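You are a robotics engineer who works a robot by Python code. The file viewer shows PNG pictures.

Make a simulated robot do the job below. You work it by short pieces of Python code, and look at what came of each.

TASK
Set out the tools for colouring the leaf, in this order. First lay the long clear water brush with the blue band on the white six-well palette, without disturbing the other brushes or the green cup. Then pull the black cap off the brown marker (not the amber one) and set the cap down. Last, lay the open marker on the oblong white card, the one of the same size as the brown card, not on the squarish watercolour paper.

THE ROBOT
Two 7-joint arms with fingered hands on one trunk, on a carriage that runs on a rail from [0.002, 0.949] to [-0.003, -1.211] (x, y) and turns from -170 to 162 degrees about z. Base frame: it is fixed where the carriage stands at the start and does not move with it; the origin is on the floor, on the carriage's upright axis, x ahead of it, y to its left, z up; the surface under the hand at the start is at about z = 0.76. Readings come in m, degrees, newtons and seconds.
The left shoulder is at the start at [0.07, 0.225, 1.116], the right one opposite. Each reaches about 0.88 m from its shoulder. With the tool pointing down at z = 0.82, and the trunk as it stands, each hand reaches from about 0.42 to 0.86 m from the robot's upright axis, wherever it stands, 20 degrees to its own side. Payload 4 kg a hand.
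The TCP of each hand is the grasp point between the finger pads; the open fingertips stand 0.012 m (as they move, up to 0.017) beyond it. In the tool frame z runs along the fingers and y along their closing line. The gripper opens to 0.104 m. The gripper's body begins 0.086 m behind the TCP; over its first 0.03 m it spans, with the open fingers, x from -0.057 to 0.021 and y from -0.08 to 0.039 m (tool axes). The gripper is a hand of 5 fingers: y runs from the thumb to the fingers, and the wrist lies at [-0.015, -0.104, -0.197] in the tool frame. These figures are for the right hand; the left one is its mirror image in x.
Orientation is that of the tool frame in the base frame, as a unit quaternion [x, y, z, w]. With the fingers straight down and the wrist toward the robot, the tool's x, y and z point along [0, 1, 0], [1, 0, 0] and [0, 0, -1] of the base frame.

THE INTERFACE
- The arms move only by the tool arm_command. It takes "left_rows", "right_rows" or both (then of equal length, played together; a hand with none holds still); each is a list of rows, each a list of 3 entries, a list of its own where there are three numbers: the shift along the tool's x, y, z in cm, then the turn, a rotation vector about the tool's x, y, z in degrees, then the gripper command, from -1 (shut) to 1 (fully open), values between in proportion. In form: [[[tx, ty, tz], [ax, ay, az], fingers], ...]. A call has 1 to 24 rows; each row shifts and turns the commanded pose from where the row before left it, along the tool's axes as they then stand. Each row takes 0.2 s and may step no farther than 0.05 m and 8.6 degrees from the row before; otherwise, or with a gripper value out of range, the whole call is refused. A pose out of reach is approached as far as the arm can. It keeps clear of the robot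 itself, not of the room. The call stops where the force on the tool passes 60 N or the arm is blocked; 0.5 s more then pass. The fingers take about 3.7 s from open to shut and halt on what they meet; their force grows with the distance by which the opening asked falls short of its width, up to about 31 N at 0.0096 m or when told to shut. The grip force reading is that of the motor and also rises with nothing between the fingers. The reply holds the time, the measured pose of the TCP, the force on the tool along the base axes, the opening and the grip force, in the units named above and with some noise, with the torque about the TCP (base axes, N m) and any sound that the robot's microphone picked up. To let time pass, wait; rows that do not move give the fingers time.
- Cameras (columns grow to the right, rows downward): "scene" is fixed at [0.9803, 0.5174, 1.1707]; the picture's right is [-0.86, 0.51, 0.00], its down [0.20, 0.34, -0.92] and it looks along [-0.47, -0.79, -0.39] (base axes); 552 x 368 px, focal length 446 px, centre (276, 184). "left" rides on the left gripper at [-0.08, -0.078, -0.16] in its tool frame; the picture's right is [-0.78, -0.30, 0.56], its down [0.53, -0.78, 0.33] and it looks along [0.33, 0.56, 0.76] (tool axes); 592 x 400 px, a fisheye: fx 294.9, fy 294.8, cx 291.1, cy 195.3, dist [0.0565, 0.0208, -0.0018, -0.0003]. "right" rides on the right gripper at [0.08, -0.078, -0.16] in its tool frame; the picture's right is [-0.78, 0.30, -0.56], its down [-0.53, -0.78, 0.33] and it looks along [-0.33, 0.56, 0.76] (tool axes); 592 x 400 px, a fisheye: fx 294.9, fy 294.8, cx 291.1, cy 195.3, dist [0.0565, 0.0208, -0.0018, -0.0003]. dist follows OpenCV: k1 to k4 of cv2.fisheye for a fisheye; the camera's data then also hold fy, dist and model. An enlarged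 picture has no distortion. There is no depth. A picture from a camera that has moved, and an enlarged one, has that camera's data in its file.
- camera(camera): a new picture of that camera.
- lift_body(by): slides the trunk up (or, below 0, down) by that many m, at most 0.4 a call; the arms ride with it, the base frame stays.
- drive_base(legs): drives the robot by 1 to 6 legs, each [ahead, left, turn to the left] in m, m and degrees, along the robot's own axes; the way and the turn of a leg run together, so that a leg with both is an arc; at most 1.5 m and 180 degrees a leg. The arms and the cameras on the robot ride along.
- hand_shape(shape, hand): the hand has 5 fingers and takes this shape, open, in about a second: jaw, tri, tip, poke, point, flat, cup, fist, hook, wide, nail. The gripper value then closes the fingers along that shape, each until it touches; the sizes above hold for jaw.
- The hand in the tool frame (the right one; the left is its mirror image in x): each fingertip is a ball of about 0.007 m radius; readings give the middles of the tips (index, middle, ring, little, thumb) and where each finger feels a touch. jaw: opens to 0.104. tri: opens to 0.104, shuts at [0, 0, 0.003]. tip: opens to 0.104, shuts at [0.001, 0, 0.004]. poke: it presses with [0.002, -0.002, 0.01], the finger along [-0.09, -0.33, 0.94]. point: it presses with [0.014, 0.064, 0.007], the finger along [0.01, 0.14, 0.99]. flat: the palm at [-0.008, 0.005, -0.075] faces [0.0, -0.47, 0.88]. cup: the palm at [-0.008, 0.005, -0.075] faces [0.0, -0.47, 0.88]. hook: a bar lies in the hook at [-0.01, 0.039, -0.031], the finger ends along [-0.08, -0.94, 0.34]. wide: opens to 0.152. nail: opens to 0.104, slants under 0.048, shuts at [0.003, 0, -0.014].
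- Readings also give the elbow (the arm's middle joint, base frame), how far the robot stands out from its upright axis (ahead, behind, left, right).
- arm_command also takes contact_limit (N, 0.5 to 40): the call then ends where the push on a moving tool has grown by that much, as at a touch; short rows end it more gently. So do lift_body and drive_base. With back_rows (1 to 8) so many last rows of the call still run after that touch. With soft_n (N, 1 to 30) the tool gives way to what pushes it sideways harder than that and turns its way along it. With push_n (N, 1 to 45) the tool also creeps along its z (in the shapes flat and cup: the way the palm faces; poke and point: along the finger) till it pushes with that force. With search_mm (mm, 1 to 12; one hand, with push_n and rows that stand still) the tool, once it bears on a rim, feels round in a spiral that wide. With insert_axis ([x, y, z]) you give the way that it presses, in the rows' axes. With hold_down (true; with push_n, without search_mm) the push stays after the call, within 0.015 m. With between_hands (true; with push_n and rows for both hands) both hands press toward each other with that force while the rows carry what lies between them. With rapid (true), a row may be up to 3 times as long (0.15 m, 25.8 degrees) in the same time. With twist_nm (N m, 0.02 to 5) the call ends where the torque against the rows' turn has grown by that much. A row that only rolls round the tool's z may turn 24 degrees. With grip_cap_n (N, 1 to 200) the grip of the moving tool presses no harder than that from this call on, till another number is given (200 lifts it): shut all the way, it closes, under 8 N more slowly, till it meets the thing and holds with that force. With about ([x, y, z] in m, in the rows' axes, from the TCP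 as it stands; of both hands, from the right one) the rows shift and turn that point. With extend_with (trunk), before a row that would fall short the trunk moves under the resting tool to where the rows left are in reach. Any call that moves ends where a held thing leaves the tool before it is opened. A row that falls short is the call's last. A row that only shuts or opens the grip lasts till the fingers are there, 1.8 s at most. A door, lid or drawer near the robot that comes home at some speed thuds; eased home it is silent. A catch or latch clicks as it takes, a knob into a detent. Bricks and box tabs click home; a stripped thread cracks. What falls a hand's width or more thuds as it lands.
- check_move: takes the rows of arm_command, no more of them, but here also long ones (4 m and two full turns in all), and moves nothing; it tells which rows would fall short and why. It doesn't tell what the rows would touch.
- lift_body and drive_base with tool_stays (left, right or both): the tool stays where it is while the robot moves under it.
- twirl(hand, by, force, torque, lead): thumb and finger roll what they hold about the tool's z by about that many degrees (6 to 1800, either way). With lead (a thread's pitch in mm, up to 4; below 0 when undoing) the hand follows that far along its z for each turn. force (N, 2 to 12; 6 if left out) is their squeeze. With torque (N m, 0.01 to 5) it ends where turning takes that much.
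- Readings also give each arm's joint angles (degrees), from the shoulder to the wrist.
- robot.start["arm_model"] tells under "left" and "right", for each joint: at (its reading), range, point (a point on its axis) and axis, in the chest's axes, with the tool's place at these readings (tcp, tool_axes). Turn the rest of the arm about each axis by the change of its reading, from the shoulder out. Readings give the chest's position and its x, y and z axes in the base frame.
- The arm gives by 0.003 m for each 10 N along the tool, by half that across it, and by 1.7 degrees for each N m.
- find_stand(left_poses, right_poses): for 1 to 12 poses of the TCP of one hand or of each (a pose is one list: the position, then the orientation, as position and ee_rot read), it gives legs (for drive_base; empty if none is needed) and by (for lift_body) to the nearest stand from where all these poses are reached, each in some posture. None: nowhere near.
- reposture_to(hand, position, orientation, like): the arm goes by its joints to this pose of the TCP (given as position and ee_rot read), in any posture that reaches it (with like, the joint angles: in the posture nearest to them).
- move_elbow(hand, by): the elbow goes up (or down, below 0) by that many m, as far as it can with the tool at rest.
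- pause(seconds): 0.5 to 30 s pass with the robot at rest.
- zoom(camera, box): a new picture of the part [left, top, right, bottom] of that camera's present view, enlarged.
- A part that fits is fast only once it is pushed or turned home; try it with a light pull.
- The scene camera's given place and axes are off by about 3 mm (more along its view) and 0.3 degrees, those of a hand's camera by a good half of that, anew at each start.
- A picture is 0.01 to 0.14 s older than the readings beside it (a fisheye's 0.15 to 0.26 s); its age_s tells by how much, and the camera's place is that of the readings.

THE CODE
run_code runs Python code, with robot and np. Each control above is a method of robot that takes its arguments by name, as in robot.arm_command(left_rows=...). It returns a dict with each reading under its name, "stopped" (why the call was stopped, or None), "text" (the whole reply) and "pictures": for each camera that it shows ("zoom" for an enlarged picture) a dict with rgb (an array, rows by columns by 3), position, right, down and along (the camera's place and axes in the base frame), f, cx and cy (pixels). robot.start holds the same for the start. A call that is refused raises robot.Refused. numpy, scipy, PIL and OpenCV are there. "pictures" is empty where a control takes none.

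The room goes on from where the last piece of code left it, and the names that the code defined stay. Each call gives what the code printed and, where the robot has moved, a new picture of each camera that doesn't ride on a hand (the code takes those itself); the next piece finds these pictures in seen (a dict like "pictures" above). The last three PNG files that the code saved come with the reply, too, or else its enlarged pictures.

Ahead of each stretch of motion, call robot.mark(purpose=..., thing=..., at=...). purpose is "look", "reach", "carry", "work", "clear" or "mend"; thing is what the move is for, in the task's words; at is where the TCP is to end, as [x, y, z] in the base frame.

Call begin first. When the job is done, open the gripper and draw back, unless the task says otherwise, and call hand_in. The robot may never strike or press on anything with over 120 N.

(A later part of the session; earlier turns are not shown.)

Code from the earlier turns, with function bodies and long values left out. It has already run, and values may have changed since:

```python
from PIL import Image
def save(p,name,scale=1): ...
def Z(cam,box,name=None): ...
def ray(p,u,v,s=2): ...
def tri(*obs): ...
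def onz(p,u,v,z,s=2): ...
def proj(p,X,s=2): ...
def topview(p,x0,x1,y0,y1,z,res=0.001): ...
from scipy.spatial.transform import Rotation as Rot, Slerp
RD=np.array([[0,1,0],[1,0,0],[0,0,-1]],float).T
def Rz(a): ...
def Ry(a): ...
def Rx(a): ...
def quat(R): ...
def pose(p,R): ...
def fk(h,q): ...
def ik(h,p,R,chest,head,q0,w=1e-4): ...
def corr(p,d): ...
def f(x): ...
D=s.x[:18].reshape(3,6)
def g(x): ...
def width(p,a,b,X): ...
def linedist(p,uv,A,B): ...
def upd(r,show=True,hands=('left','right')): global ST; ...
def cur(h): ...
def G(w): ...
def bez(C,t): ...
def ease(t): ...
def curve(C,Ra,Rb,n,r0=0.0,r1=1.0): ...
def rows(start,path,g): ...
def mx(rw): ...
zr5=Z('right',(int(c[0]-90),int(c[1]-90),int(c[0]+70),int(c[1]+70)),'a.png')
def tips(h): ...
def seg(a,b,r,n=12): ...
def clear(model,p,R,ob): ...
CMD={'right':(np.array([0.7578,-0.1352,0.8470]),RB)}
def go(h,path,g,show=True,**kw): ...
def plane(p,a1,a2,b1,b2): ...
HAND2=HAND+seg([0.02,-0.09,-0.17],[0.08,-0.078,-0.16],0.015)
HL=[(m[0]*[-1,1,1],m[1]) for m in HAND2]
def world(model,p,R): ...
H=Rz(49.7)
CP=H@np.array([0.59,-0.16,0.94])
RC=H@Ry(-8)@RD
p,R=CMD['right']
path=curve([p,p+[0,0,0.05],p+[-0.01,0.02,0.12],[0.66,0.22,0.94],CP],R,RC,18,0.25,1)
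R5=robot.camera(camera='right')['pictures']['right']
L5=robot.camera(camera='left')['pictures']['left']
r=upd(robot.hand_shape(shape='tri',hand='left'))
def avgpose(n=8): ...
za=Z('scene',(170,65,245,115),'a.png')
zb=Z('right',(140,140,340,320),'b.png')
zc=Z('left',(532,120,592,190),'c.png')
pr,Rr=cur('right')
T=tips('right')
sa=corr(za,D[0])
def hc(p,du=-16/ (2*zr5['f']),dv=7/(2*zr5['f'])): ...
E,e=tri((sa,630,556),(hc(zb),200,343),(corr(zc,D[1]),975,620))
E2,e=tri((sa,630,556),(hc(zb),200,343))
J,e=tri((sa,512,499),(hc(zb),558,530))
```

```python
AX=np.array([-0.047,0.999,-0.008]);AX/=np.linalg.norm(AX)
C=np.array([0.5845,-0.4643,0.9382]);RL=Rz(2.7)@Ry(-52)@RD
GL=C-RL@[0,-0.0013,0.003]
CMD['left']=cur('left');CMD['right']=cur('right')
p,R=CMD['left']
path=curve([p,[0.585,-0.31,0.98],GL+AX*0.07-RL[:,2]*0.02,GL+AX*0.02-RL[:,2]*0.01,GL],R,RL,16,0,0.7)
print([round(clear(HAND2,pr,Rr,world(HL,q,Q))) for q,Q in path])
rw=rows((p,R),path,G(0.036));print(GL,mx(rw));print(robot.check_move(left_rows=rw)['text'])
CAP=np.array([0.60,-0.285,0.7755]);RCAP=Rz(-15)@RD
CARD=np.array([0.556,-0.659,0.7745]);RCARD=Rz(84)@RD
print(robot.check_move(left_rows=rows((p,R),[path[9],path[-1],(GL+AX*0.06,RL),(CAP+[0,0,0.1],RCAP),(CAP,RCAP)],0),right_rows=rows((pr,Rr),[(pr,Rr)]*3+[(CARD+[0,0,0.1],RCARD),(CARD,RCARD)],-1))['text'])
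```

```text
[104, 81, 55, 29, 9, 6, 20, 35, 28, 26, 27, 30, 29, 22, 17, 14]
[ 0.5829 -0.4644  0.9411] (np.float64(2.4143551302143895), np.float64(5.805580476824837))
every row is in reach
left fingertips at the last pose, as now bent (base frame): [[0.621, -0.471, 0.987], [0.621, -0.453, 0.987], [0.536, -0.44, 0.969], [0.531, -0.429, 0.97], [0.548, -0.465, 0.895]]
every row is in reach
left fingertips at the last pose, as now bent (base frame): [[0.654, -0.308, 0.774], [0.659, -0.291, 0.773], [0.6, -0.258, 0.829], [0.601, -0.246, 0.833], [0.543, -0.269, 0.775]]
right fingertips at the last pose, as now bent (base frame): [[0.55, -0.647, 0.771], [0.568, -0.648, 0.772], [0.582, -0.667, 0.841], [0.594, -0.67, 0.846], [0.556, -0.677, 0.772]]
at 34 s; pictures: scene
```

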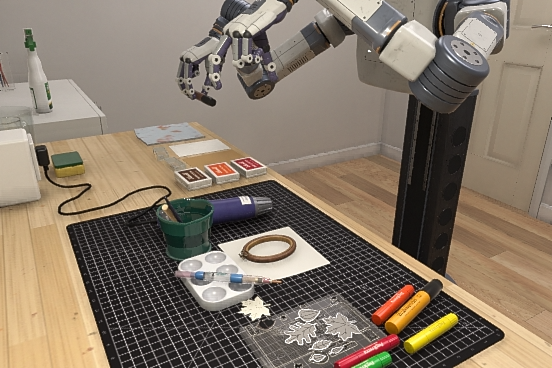

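```python
path=curve([p,[0.585,-0.25,0.965],[0.57,-0.35,0.945],GL+AX*0.03-RL[:,2]*0.008,GL],R,RL,17,0,0.55)
cl=[round(clear(HAND2,pr,Rr,world(HL,q,Q))) for q,Q in path];print(cl)
rw=rows((p,R),path,G(0.036));print(mx(rw));t=robot.check_move(left_rows=rw)['text'];print(t)
if min(cl[:12])>22 and t.startswith('every'):
    robot.mark(purpose='reach',thing='black cap',at=GL.tolist())
    r=go('left',path,G(0.036));print(r['right_position'],r['right_contact_force'])
    za=Z('scene',(160,40,290,130),'a.png')
    zb=Z('right',(100,110,340,320),'b.png')
    zc=Z('left',(240,150,440,330),'c.png')
```

```text
[110, 93, 75, 59, 47, 45, 51, 63, 62, 49, 39, 34, 33, 35, 25, 18, 14]
(np.float64(2.284695849665182), np.float64(6.944923510665406))
every row is in reach
left fingertips at the last pose, as now bent (base frame): [[0.621, -0.471, 0.987], [0.621, -0.453, 0.987], [0.536, -0.44, 0.969], [0.531, -0.429, 0.97], [0.548, -0.465, 0.895]]
t 38.0 stopped None base [0.0007, -0.3732, 0.9] chest [-0.0009, -0.3706, 1.117]
left {'position': [0.5819, -0.4642, 0.9422], 'ee_rot': [0.619, 0.65, 0.317, 0.305], 'contact_force': [0.4, 0.3, -0.9], 'moment': [0.01, -0.03, 0.04], 'gripper_width': 0.0357, 'gripper_force': 0.1, 'shape': 'tri', 'fingertips': [[-0.0092, 0.0244, 0.0043], [0.0083, 0.0246, 0.004], [0.0251, -0.0073, -0.0556], [0.0365, -0.008, -0.0616], [0.0003, -0.0261, 0.0029]], 'joint angles': [56.1, 3.2, -81.5, 100.8, -32.5, -93.7, 79.1], 'elbow': [0.3509, -0.1439, 0.9278]}
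{"left joints allow a turn about the tool's z of": [170.0, -50.0]}
err mm [-1.0381  0.1737  1.1286]
[0.5886, -0.5249, 0.9416] [0.5, 0.0, 0.1]
at 38 s; pictures: scene, a.png, b.png, c.png
```

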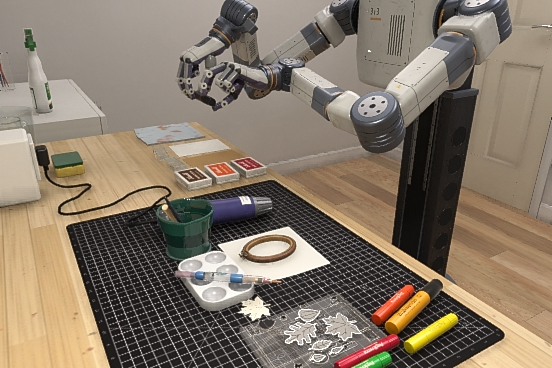

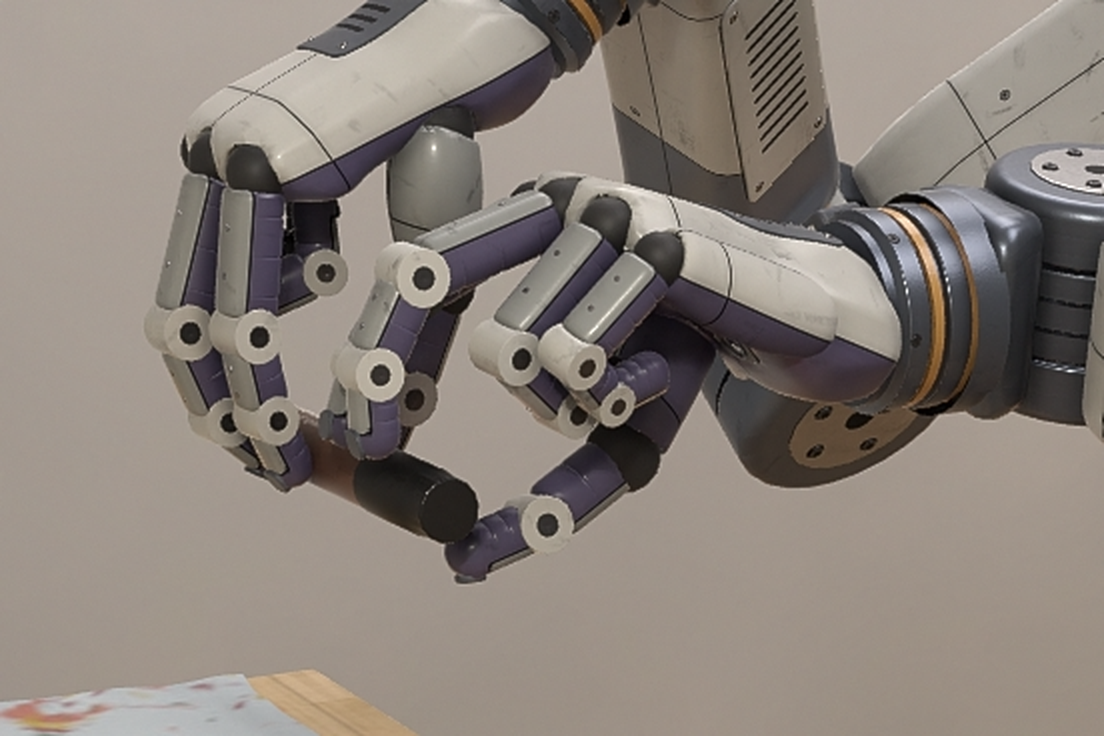

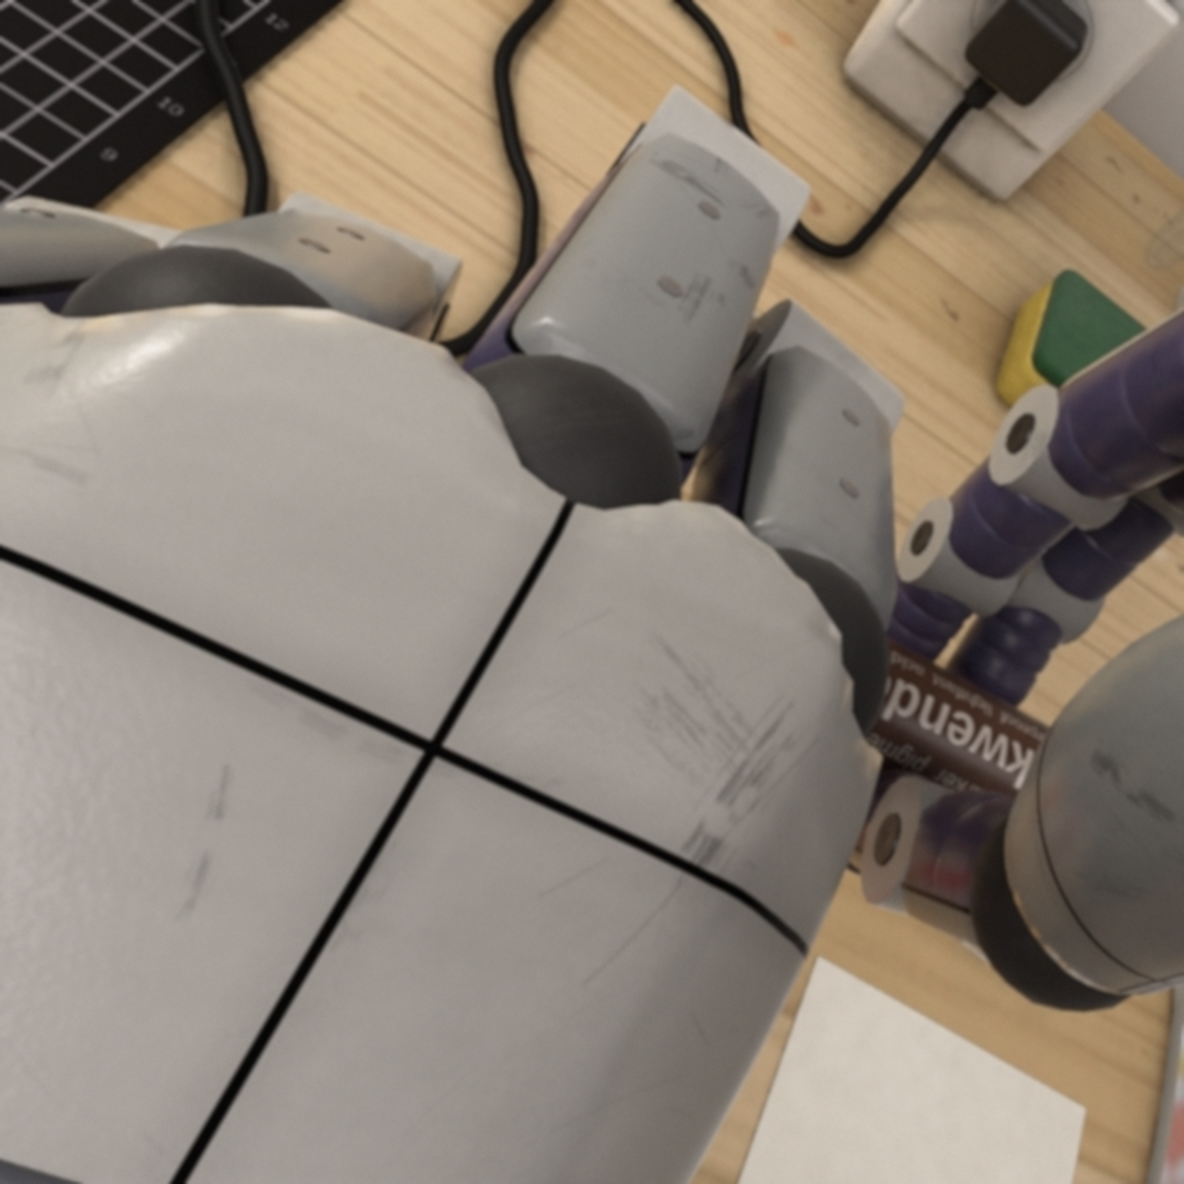

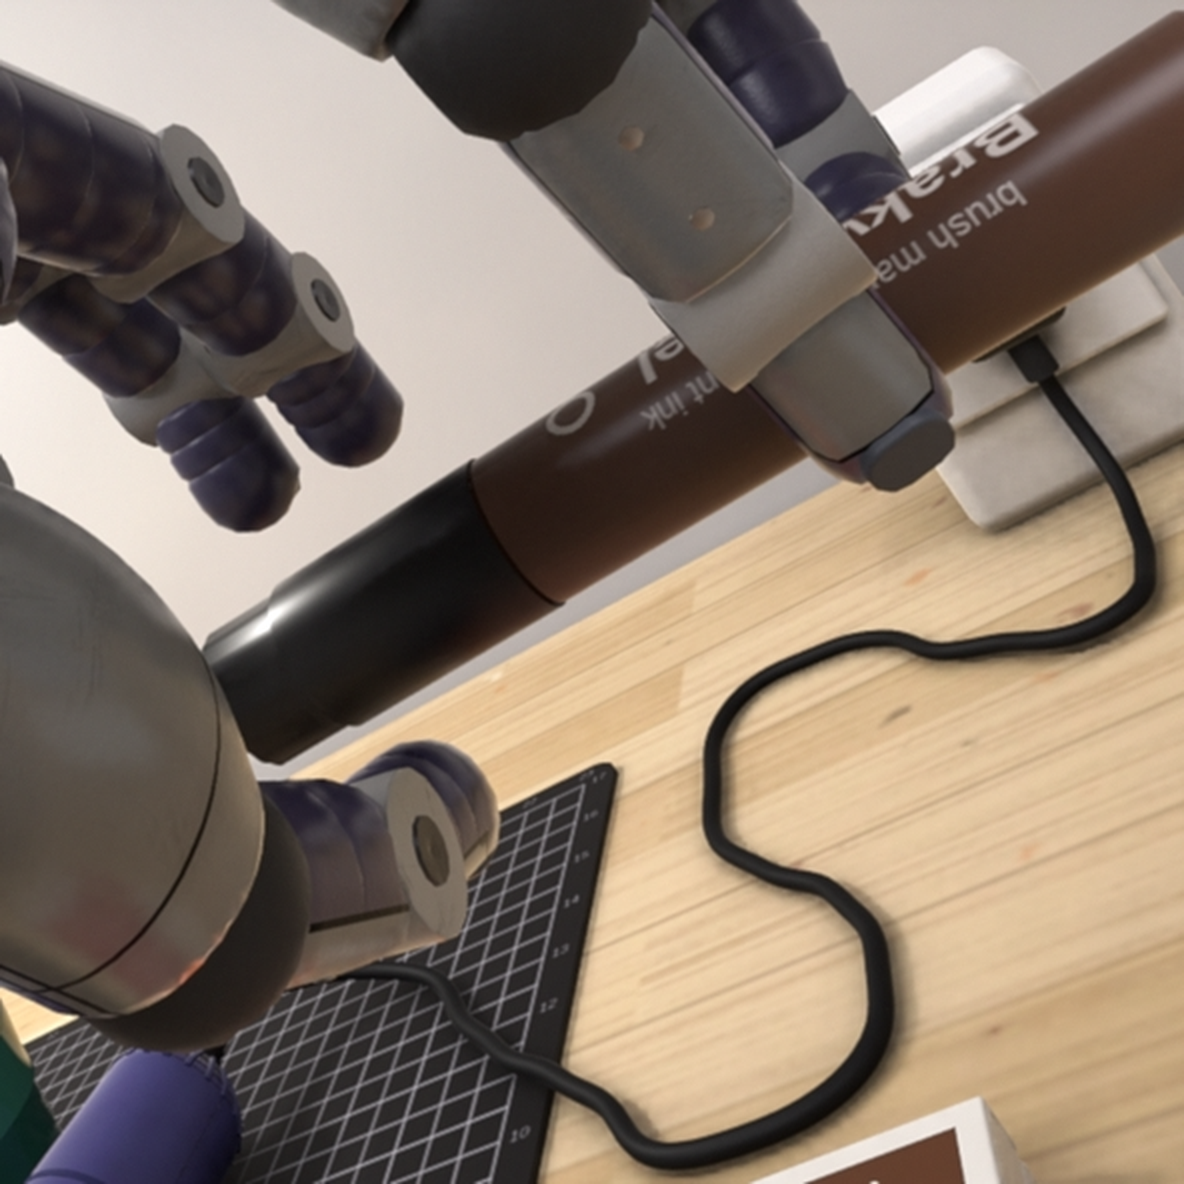

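```python
def go2(pl_,gl,pr_,gr,**kw):
    r=robot.arm_command(left_rows=rows(CMD['left'],pl_,gl),right_rows=rows(CMD['right'],pr_,gr),**kw);upd(r)
    for h,pa in (('left',pl_),('right',pr_)):
        CMD[h]=(np.array(pa[-1][0]),pa[-1][1]) if r['stopped'] is None else cur(h)
        print(h,'err mm',(cur(h)[0]-CMD[h][0])*1000)
    return r
GL2=GL+RL[:,2]*0.0015
robot.mark(purpose='reach',thing='black cap',at=GL2.tolist())
r=go2([(GL2,RL)]*3,[G(0.03),-1,-1],[CMD['right']]*3,-1,grip_cap_n=22)
za=Z('scene',(170,65,245,115),'a.png')
zc=Z('left',(240,150,440,330),'c.png')
```

```text
t 40.3 stopped None base [0.0007, -0.3732, 0.9] chest [-0.0009, -0.3706, 1.117]
left {'position': [0.5843, -0.4632, 0.9407], 'ee_rot': [0.62, 0.65, 0.316, 0.305], 'contact_force': [1.8, 0.0, 0.1], 'mean force': [0.88, -0.46, 0.07], 'moment': [0.01, 0.03, 0.01], 'gripper_width': 0.0121, 'gripper_force': 22.3, 'shape': 'tri', 'fingertips': [[-0.0106, 0.0115, 0.0036], [0.0092, 0.0122, 0.0026], [0.025, -0.0066, -0.0631], [0.0361, -0.0069, -0.068], [0.0001, -0.0153, 0.0022]], 'touch': [[-0.0098, 0.0083, 0.0019], [0.0088, 0.008, 0.0008], None, None, [0.0002, -0.0109, 0.0017]], 'joint angles': [56.1, 3.3, -81.5, 100.5, -32.5, -93.4, 79.3], 'elbow': [0.3509, -0.1439, 0.9278]}
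right {'position': [0.5884, -0.5248, 0.9417], 'ee_rot': [0.702, 0.709, 0.048, 0.048], 'contact_force': [-1.4, -0.2, -0.6], 'mean force': [-0.56, 0.4, 0.25], 'moment': [0.02, 0.02, 0.07], 'gripper_width': 0.0097, 'gripper_force': 22.4, 'shape': 'tri', 'fingertips': [[0.0091, 0.0115, 0.0034], [-0.0081, 0.013, 0.0037], [-0.025, -0.0038, -0.0658], [-0.0369, -0.0061, -0.0705], [-0.0009, -0.0158, 0.0031]], 'touch': [[0.009, 0.0065, 0.0042], [-0.0084, 0.0086, 0.0026], None, None, [0.0004, -0.0112, 0.0029]], 'joint angles': [47.2, 27.8, -32.8, 114.4, 24.8, -99.8, 39.8], 'elbow': [0.312, -0.7401, 0.9198]}
{"left joints allow a turn about the tool's z of": [170.0, -50.0], "right joints allow a turn about the tool's z of": [30.0, -220.0]}
left err mm [0.1812 1.118  0.5521]
right err mm [-0.2  0.1  0.1]
at 40 s; pictures: scene, a.png, c.png
```

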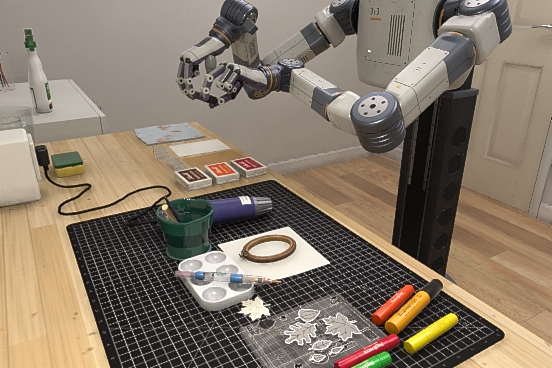

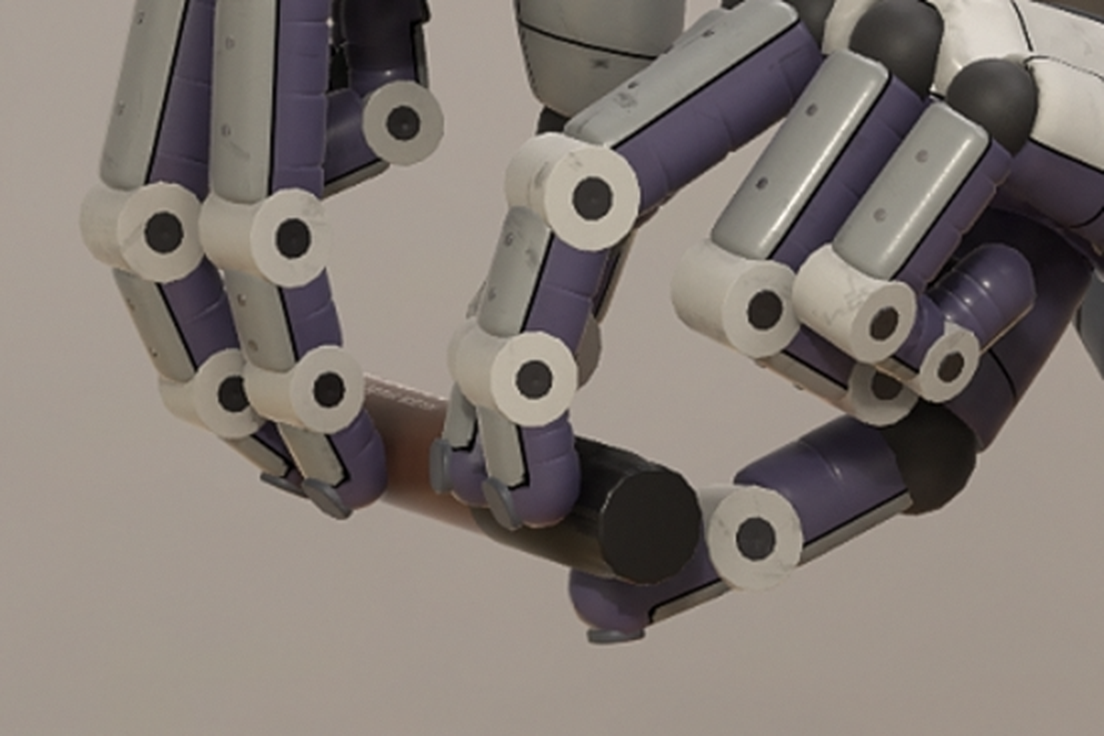

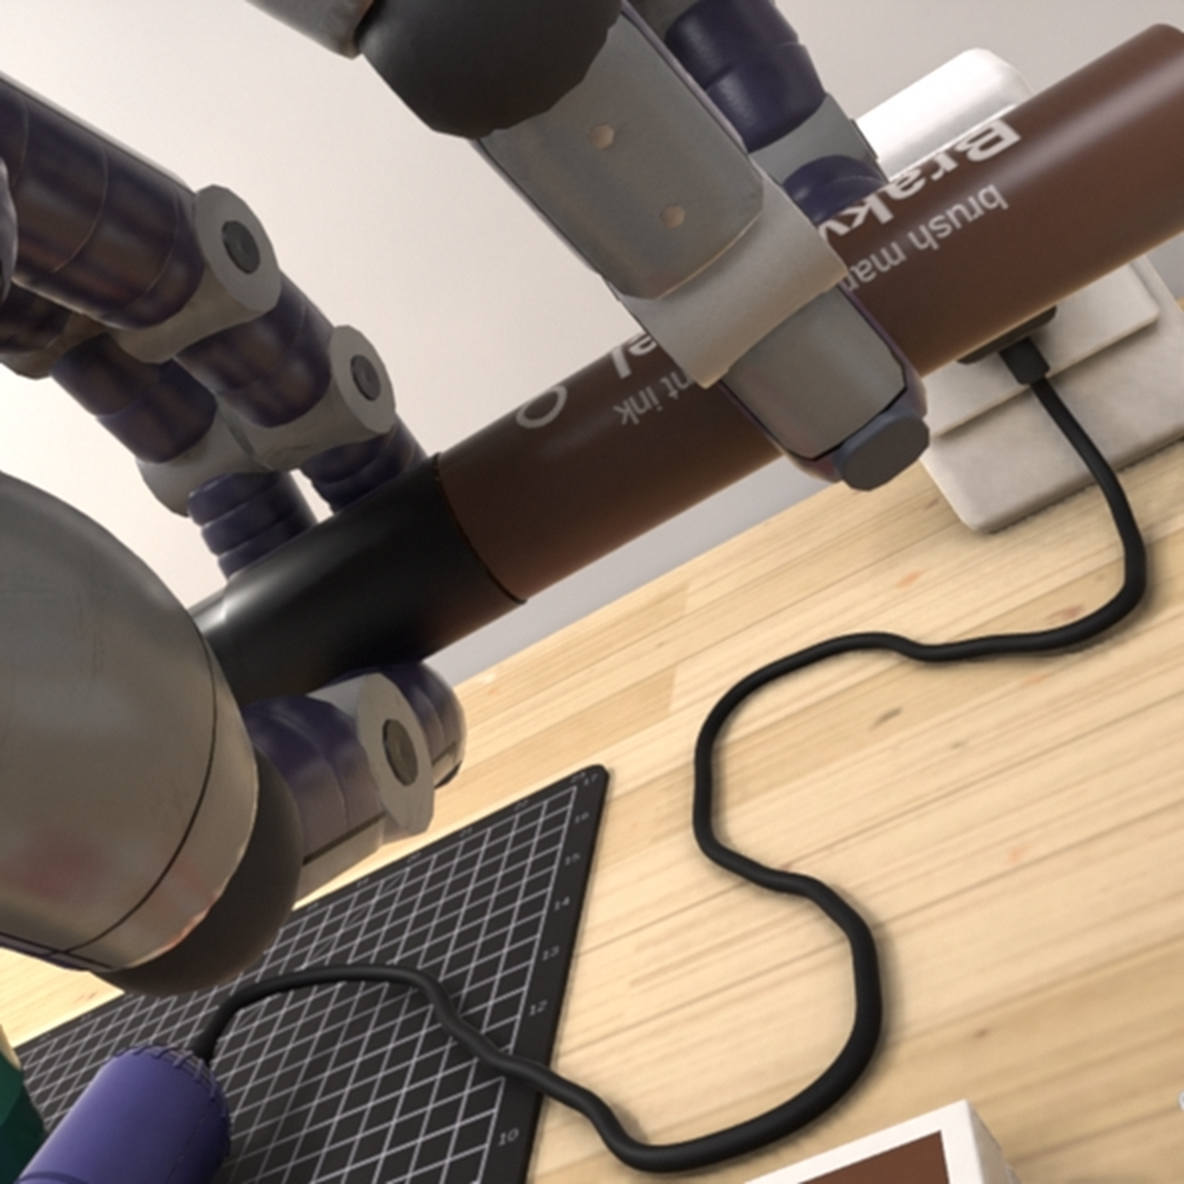

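```python
AX=np.array([-0.075,0.995,0.05]);AX/=np.linalg.norm(AX)
robot.mark(purpose='work',thing='black cap',at=(GL2+AX*0.055).tolist())
r=go2([(GL2+AX*d,RL) for d in (0.002,0.005,0.008,0.011,0.014,0.018)],-1,[CMD['right']]*6,-1)
print(r['text'][-300:])
za=Z('scene',(170,65,260,125),'a.png')
zc=Z('left',(240,130,460,330),'c.png')
```

```text
t 41.8 stopped None base [0.0007, -0.3732, 0.9] chest [-0.0009, -0.3705, 1.117]
left {'position': [0.5831, -0.4463, 0.9427], 'ee_rot': [0.62, 0.651, 0.317, 0.304], 'contact_force': [0.3, 0.6, -1.4], 'moment': [-0.01, -0.02, -0.03], 'gripper_width': 0.0115, 'gripper_force': 21.6, 'shape': 'tri', 'fingertips': [[-0.0101, 0.0109, 0.0045], [0.0092, 0.0122, 0.0026], [0.0248, -0.0053, -0.0646], [0.0359, -0.0055, -0.0702], [0.0001, -0.0153, 0.0022]], 'touch': [[-0.01, 0.0083, 0.002], [0.0096, 0.0087, 0.001], None, None, [0.0001, -0.0109, 0.0]], 'joint angles': [55.7, 6.1, -80.8, 103.6, -32.3, -93.3, 78.5], 'elbow': [0.3505, -0.1242, 0.9272]}
right {'position': [0.5886, -0.5251, 0.9417], 'ee_rot': [0.702, 0.709, 0.048, 0.048], 'contact_force': [-1.0, 0.0, 0.0], 'moment': [0.03, -0.02, 0.01], 'gripper_width': 0.0102, 'gripper_force': 21.9, 'shape': 'tri', 'fingertips': [[0.0091, 0.0115, 0.0034], [-0.0081, 0.013, 0.0037], [-0.025, -0.0038, -0.0658], [-0.0369, -0.0061, -0.0705], [0.0012, -0.0155, 0.0038]], 'touch': [[0.0094, 0.0073, 0.0039], [-0.0101, 0.0082, 0.0023], None, None, [0.0003, -0.0121, 0.0027]], 'joint angles': [47.2, 27.8, -32.8, 114.4, 24.8, -99.7, 39.8], 'elbow': [0.3103, -0.7426, 0.9197]}
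{"left joints allow a turn about the tool's z of": [180.0, -50.0], "right joints allow a turn about the tool's z of": [30.0, -220.0], 'heard': 'pop'}
left err mm [0.3325 0.0914 1.6513]
right err mm [ 0.  -0.2  0.1]
n about the tool's z of: [30.0, -220.0]
trunk travel left (down, up): [-0.611, 0.329]
robot x, y, heading: [0.0007, -0.3732, 0.9]
stands out: [0.637, 0.228, 1.542, 1.061]
chest position: [-0.0009, -0.3705, 1.117]
chest axes: [[0.9999, 0.0129, 0.0], [-0.0129, 0.9999, 0.0], [0.0, 0.0, 1.0]]
heard: pop
at 42 s; pictures: scene, a.png, c.png
```

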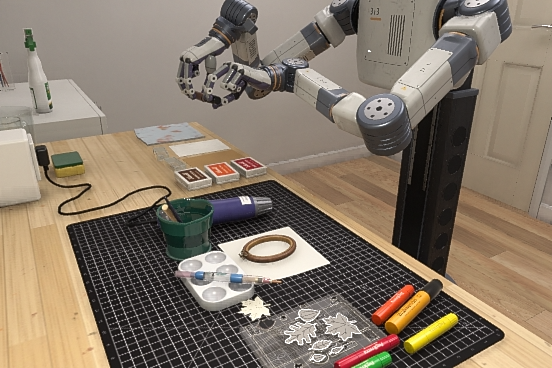

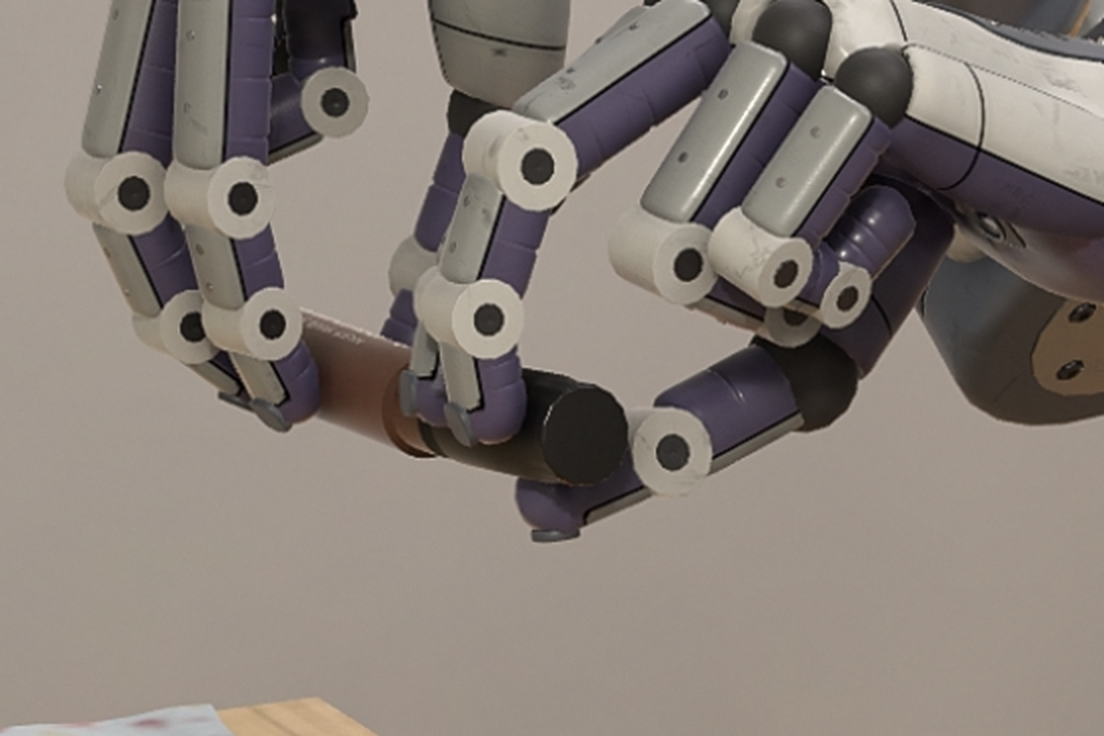

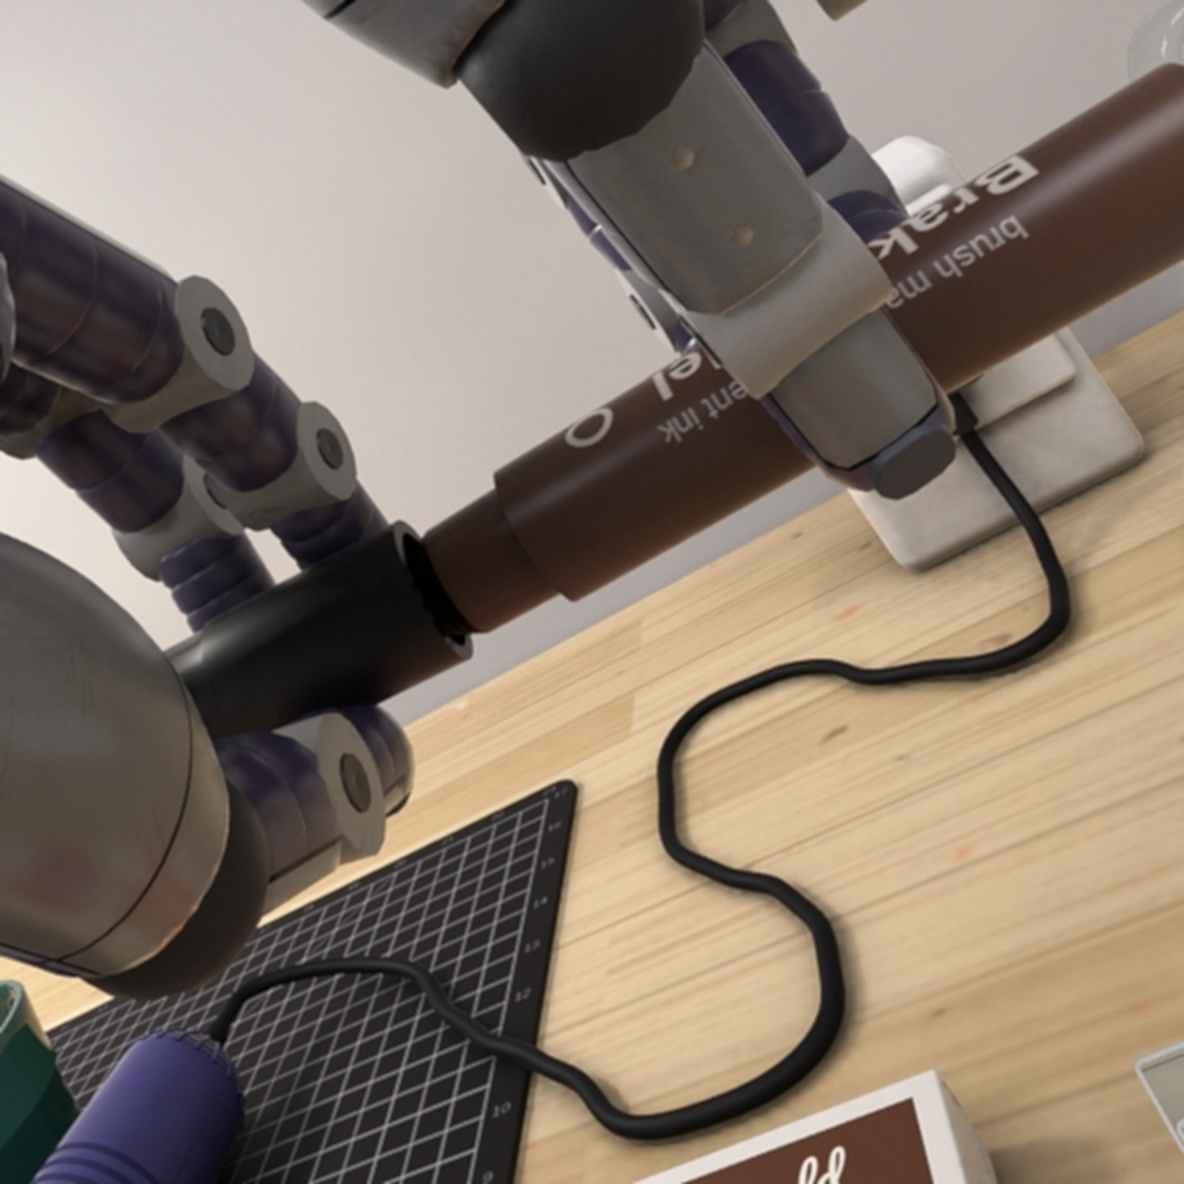

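```python
CAP=np.array([0.60,-0.288,0.7755]);RCAP=Rz(-45)@RD
CARD=np.array([0.555,-0.659,0.7738]);RCARD=Rz(84)@RD
a=GL2+AX*0.056
pl_=[(GL2+AX*d,RL) for d in (0.025,0.034,0.044,0.056)]+curve([a,a+AX*0.08,CAP+[0,0,0.11],CAP+[0,0,0.02]],RL,RCAP,16,0.05,0.9)
pr,Rr=CMD['right']
pr_=[(pr,Rr)]*4+curve([pr,pr+[0,-0.07,0],CARD+[0,0,0.11],CARD+[0,0,0.03]],Rr,RCARD,16,0.05,0.95)
cl=[round(clear(HAND2,*b,world(HL,*a_))) for a_,b in zip(pl_,pr_)];print(cl)
lw,rw=rows(CMD['left'],pl_,-1),rows(CMD['right'],pr_,-1);print(mx(lw),mx(rw))
t=robot.check_move(left_rows=lw,right_rows=rw)['text'];print(t)
if min(cl)>22 and t.startswith('every'):
    robot.mark(purpose='carry',thing='black cap',at=CAP.tolist())
    r=go2(pl_,-1,pr_,-1,grip_cap_n=12)
    za=Z('scene',(160,110,290,210),'a.png')
    R6=robot.camera(camera='right')['pictures']['right'];save(R6,'r.png',2)
    L6=robot.camera(camera='left')['pictures']['left'];save(L6,'l.png',2)
```

```text
[37, 37, 37, 40, 47, 64, 74, 84, 108, 142, 181, 222, 242, 256, 267, 276, 282, 286, 287, 287]
(np.float64(1.6312931642224022), np.float64(6.372809618111306)) (np.float64(1.6778876470816992), np.float64(7.246970021519963))
every row is in reach
left fingertips at the last pose, as now bent (base frame): [[0.601, -0.302, 0.793], [0.615, -0.289, 0.794], [0.614, -0.266, 0.862], [0.623, -0.257, 0.867], [0.589, -0.277, 0.795]]
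right fingertips at the last pose, as now bent (base frame): [[0.549, -0.648, 0.8], [0.567, -0.648, 0.8], [0.581, -0.667, 0.87], [0.593, -0.67, 0.875], [0.554, -0.676, 0.8]]
t 46.6 stopped None base [0.0007, -0.3732, 0.9] chest [-0.0008, -0.3706, 1.1171]
left {'position': [0.599, -0.2877, 0.7947], 'ee_rot': [0.924, 0.381, -0.001, 0.001], 'contact_force': [0.2, 0.4, 0.3], 'moment': [0.03, 0.0, 0.02], 'gripper_width': 0.0131, 'gripper_force': 12.2, 'shape': 'tri', 'fingertips': [[-0.0082, 0.0109, 0.004], [0.0084, 0.0121, 0.0044], [0.0245, -0.004, -0.0652], [0.0378, -0.006, -0.071], [-0.0004, -0.0164, 0.0026]], 'touch': [[-0.0088, 0.0075, 0.0016], [0.0074, 0.0066, 0.001], None, None, [0.0003, -0.0122, 0.0008]], 'joint angles': [69.4, 36.4, -81.6, 91.5, 66.8, -49.8, 11.2], 'elbow': [0.3297, 0.0437, 1.0189]}
right {'position': [0.5564, -0.6609, 0.804], 'ee_rot': [0.05, 0.999, -0.001, 0.001], 'contact_force': [0.9, 0.3, -0.2], 'moment': [0.01, -0.05, -0.01], 'gripper_width': 0.0111, 'gripper_force': 11.9, 'shape': 'tri', 'fingertips': [[0.0096, 0.0121, 0.0038], [-0.0088, 0.0146, 0.0022], [-0.025, -0.0038, -0.0658], [-0.0369, -0.0061, -0.0705], [0.0001, -0.0162, 0.004]], 'touch': [[0.0096, 0.0085, 0.0046], [-0.0089, 0.0101, 0.0029], None, None, [0.0003, -0.0112, 0.0029]], 'joint angles': [39.9, 43.0, -25.7, 80.4, 85.6, -91.0, -66.8], 'elbow': [0.2504, -0.8175, 0.933]}
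{"left joints allow a turn about the tool's z of": [120.0, -190.0], "right joints allow a turn about the tool's z of": [180.0, -120.0]}
left err mm [-1.   0.3 -0.8]
right err mm [ 1.4 -1.9  0.2]
at 47 s; pictures: scene, a.png, r.png, l.png
```

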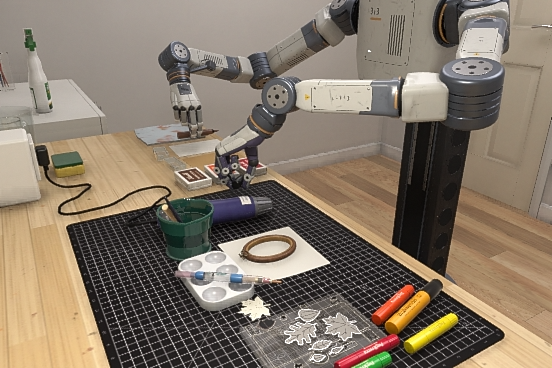

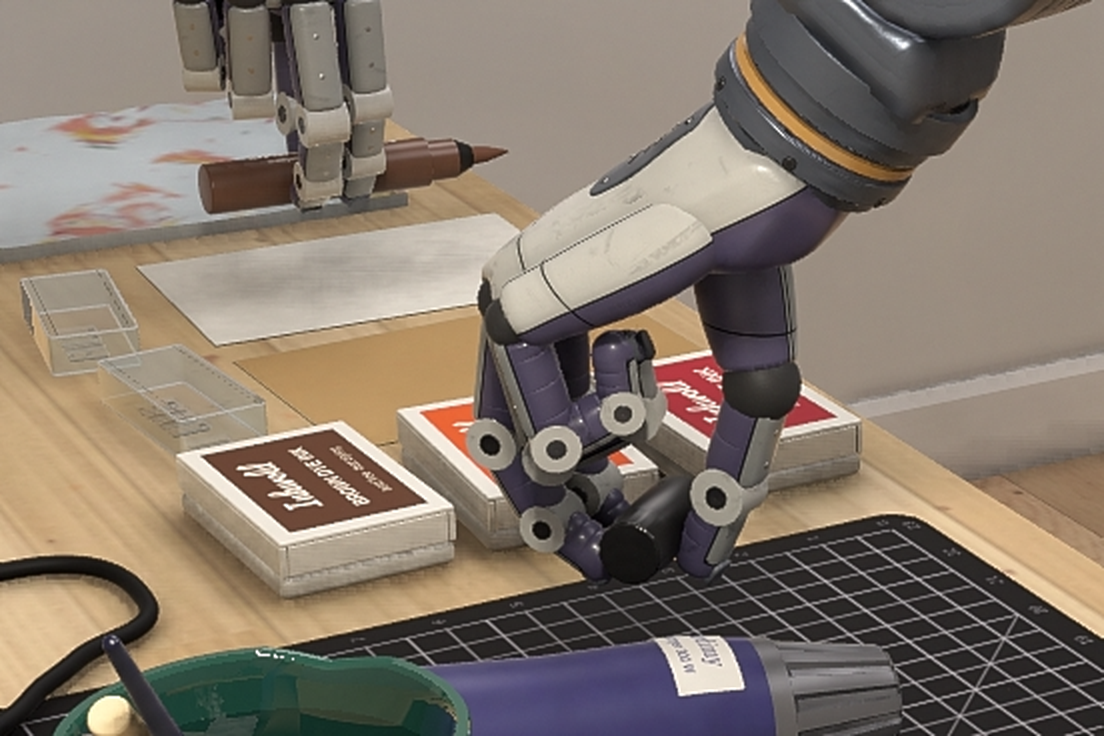

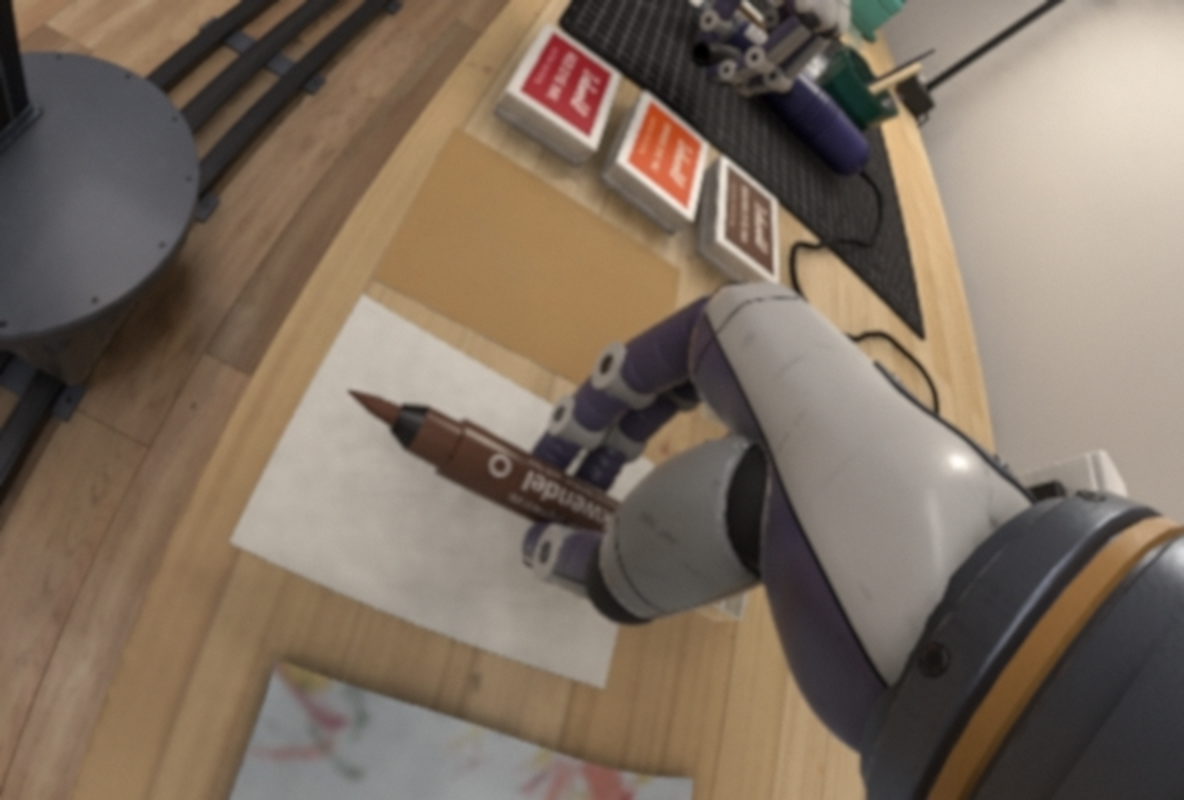

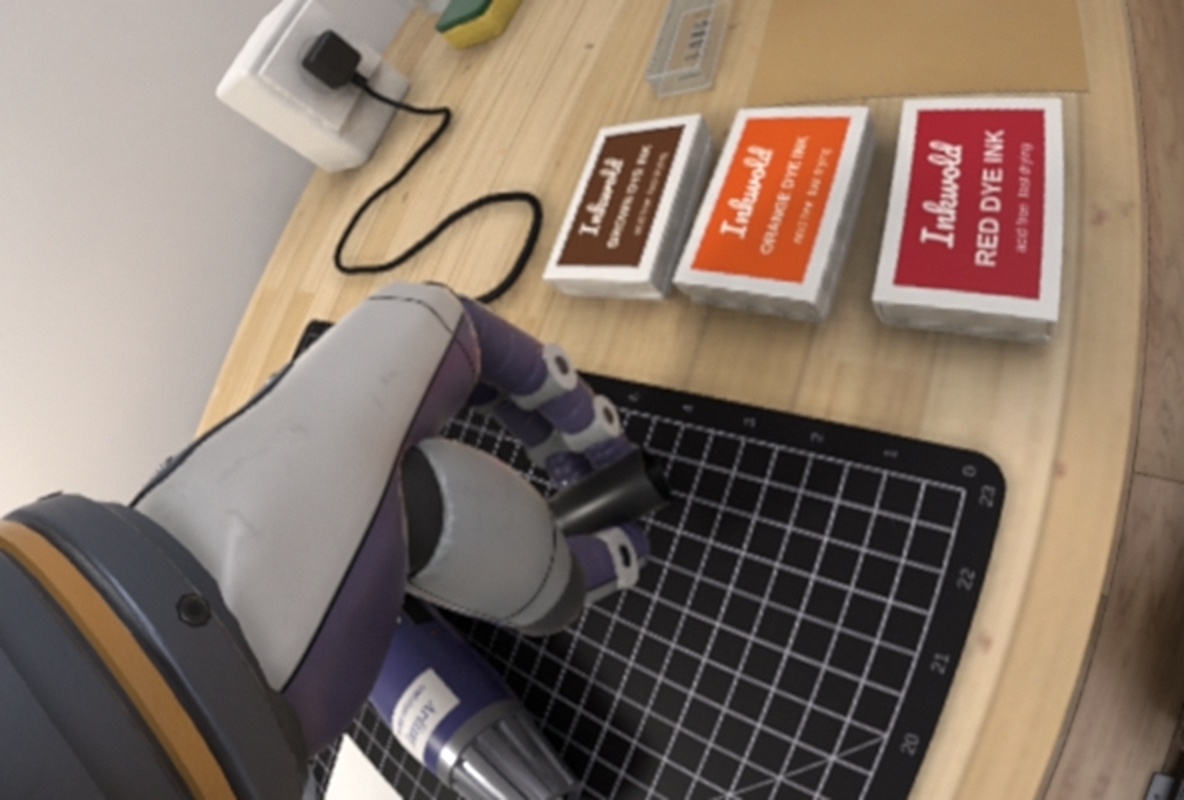

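```python
sa=corr(za,D[0])
print('nib',tri((sa,508,151),(R6,348,392)),'joint',tri((sa,427,161),(R6,453,447)))
print('card',[onz(R6,*q,.7603) for q in [(363,295),(231,542),(604,688)]])
path=[(CAP+[0,0,dz],RCAP) for dz in (0.015,0.010,0.005,0.0025,0.001,0.0)]
r=go('left',path,-1,contact_limit=2.0)
p=CMD['left'][0];CMD['left']=(p,RCAP)
za=Z('scene',(200,150,275,205),'a.png')
if p[2]<0.7785:
    robot.mark(purpose='clear',thing='black cap',at=(p+[-0.03,0.03,0.14]).tolist())
    r=go('left',[(p,RCAP)]*4,[G(0.020),G(0.020),G(0.029),G(0.029)])
zb=Z('scene',(200,150,275,205),'b.png')
zc=Z('left',(240,170,400,330),'c.png')
```

```text
nib (array([ 0.4784, -0.6593,  0.8016]), array([0.508, 0.508])) joint (array([ 0.5134, -0.6601,  0.8025]), array([1.2448, 1.2448]))
card [array([ 0.4694, -0.6021,  0.7603]), array([ 0.4665, -0.7077,  0.7603]), array([ 0.6184, -0.712 ,  0.7603])]
t 48.1 stopped None base [0.0007, -0.3732, 0.9] chest [-0.0009, -0.3705, 1.1171]
left {'position': [0.6, -0.2872, 0.7772], 'ee_rot': [0.924, 0.381, -0.001, 0.001], 'contact_force': [0.3, 0.7, -0.4], 'moment': [0.03, 0.0, 0.01], 'gripper_width': 0.0132, 'gripper_force': 11.7, 'shape': 'tri', 'fingertips': [[-0.0088, 0.0122, 0.0041], [0.0091, 0.0123, 0.0037], [0.0245, -0.004, -0.0652], [0.0378, -0.006, -0.071], [-0.0004, -0.0164, 0.0026]], 'touch': [[-0.0088, 0.0067, 0.0021], [0.0092, 0.0078, 0.0015], None, None, [0.0001, -0.0108, 0.0012]], 'joint angles': [67.7, 35.8, -82.0, 89.9, 65.9, -48.1, 10.4], 'elbow': [0.328, 0.0417, 1.0107]}
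{"left joints allow a turn about the tool's z of": [110.0, -180.0]}
err mm [0.  0.8 1.7]
t 50.0 stopped None base [0.0007, -0.3732, 0.9] chest [-0.0009, -0.3706, 1.1171]
left {'position': [0.6, -0.2871, 0.7773], 'ee_rot': [0.924, 0.381, -0.001, 0.001], 'contact_force': [-0.4, 0.0, 0.4], 'mean force': [-0.04, -0.02, -0.12], 'moment': [-0.04, 0.0, 0.01], 'gripper_width': 0.0293, 'gripper_force': 0.0, 'shape': 'tri', 'fingertips': [[-0.0085, 0.0211, 0.0035], [0.0088, 0.0211, 0.0035], [0.0256, -0.0077, -0.055], [0.0369, -0.0083, -0.0617], [-0.0001, -0.0222, 0.003]], 'joint angles': [67.7, 35.8, -82.0, 89.9, 65.9, -48.1, 10.5], 'elbow': [0.328, 0.0417, 1.0107]}
{"left joints allow a turn about the tool's z of": [110.0, -180.0]}
err mm [0.  0.9 1.8]
at 50 s; pictures: scene, a.png, b.png, c.png
```

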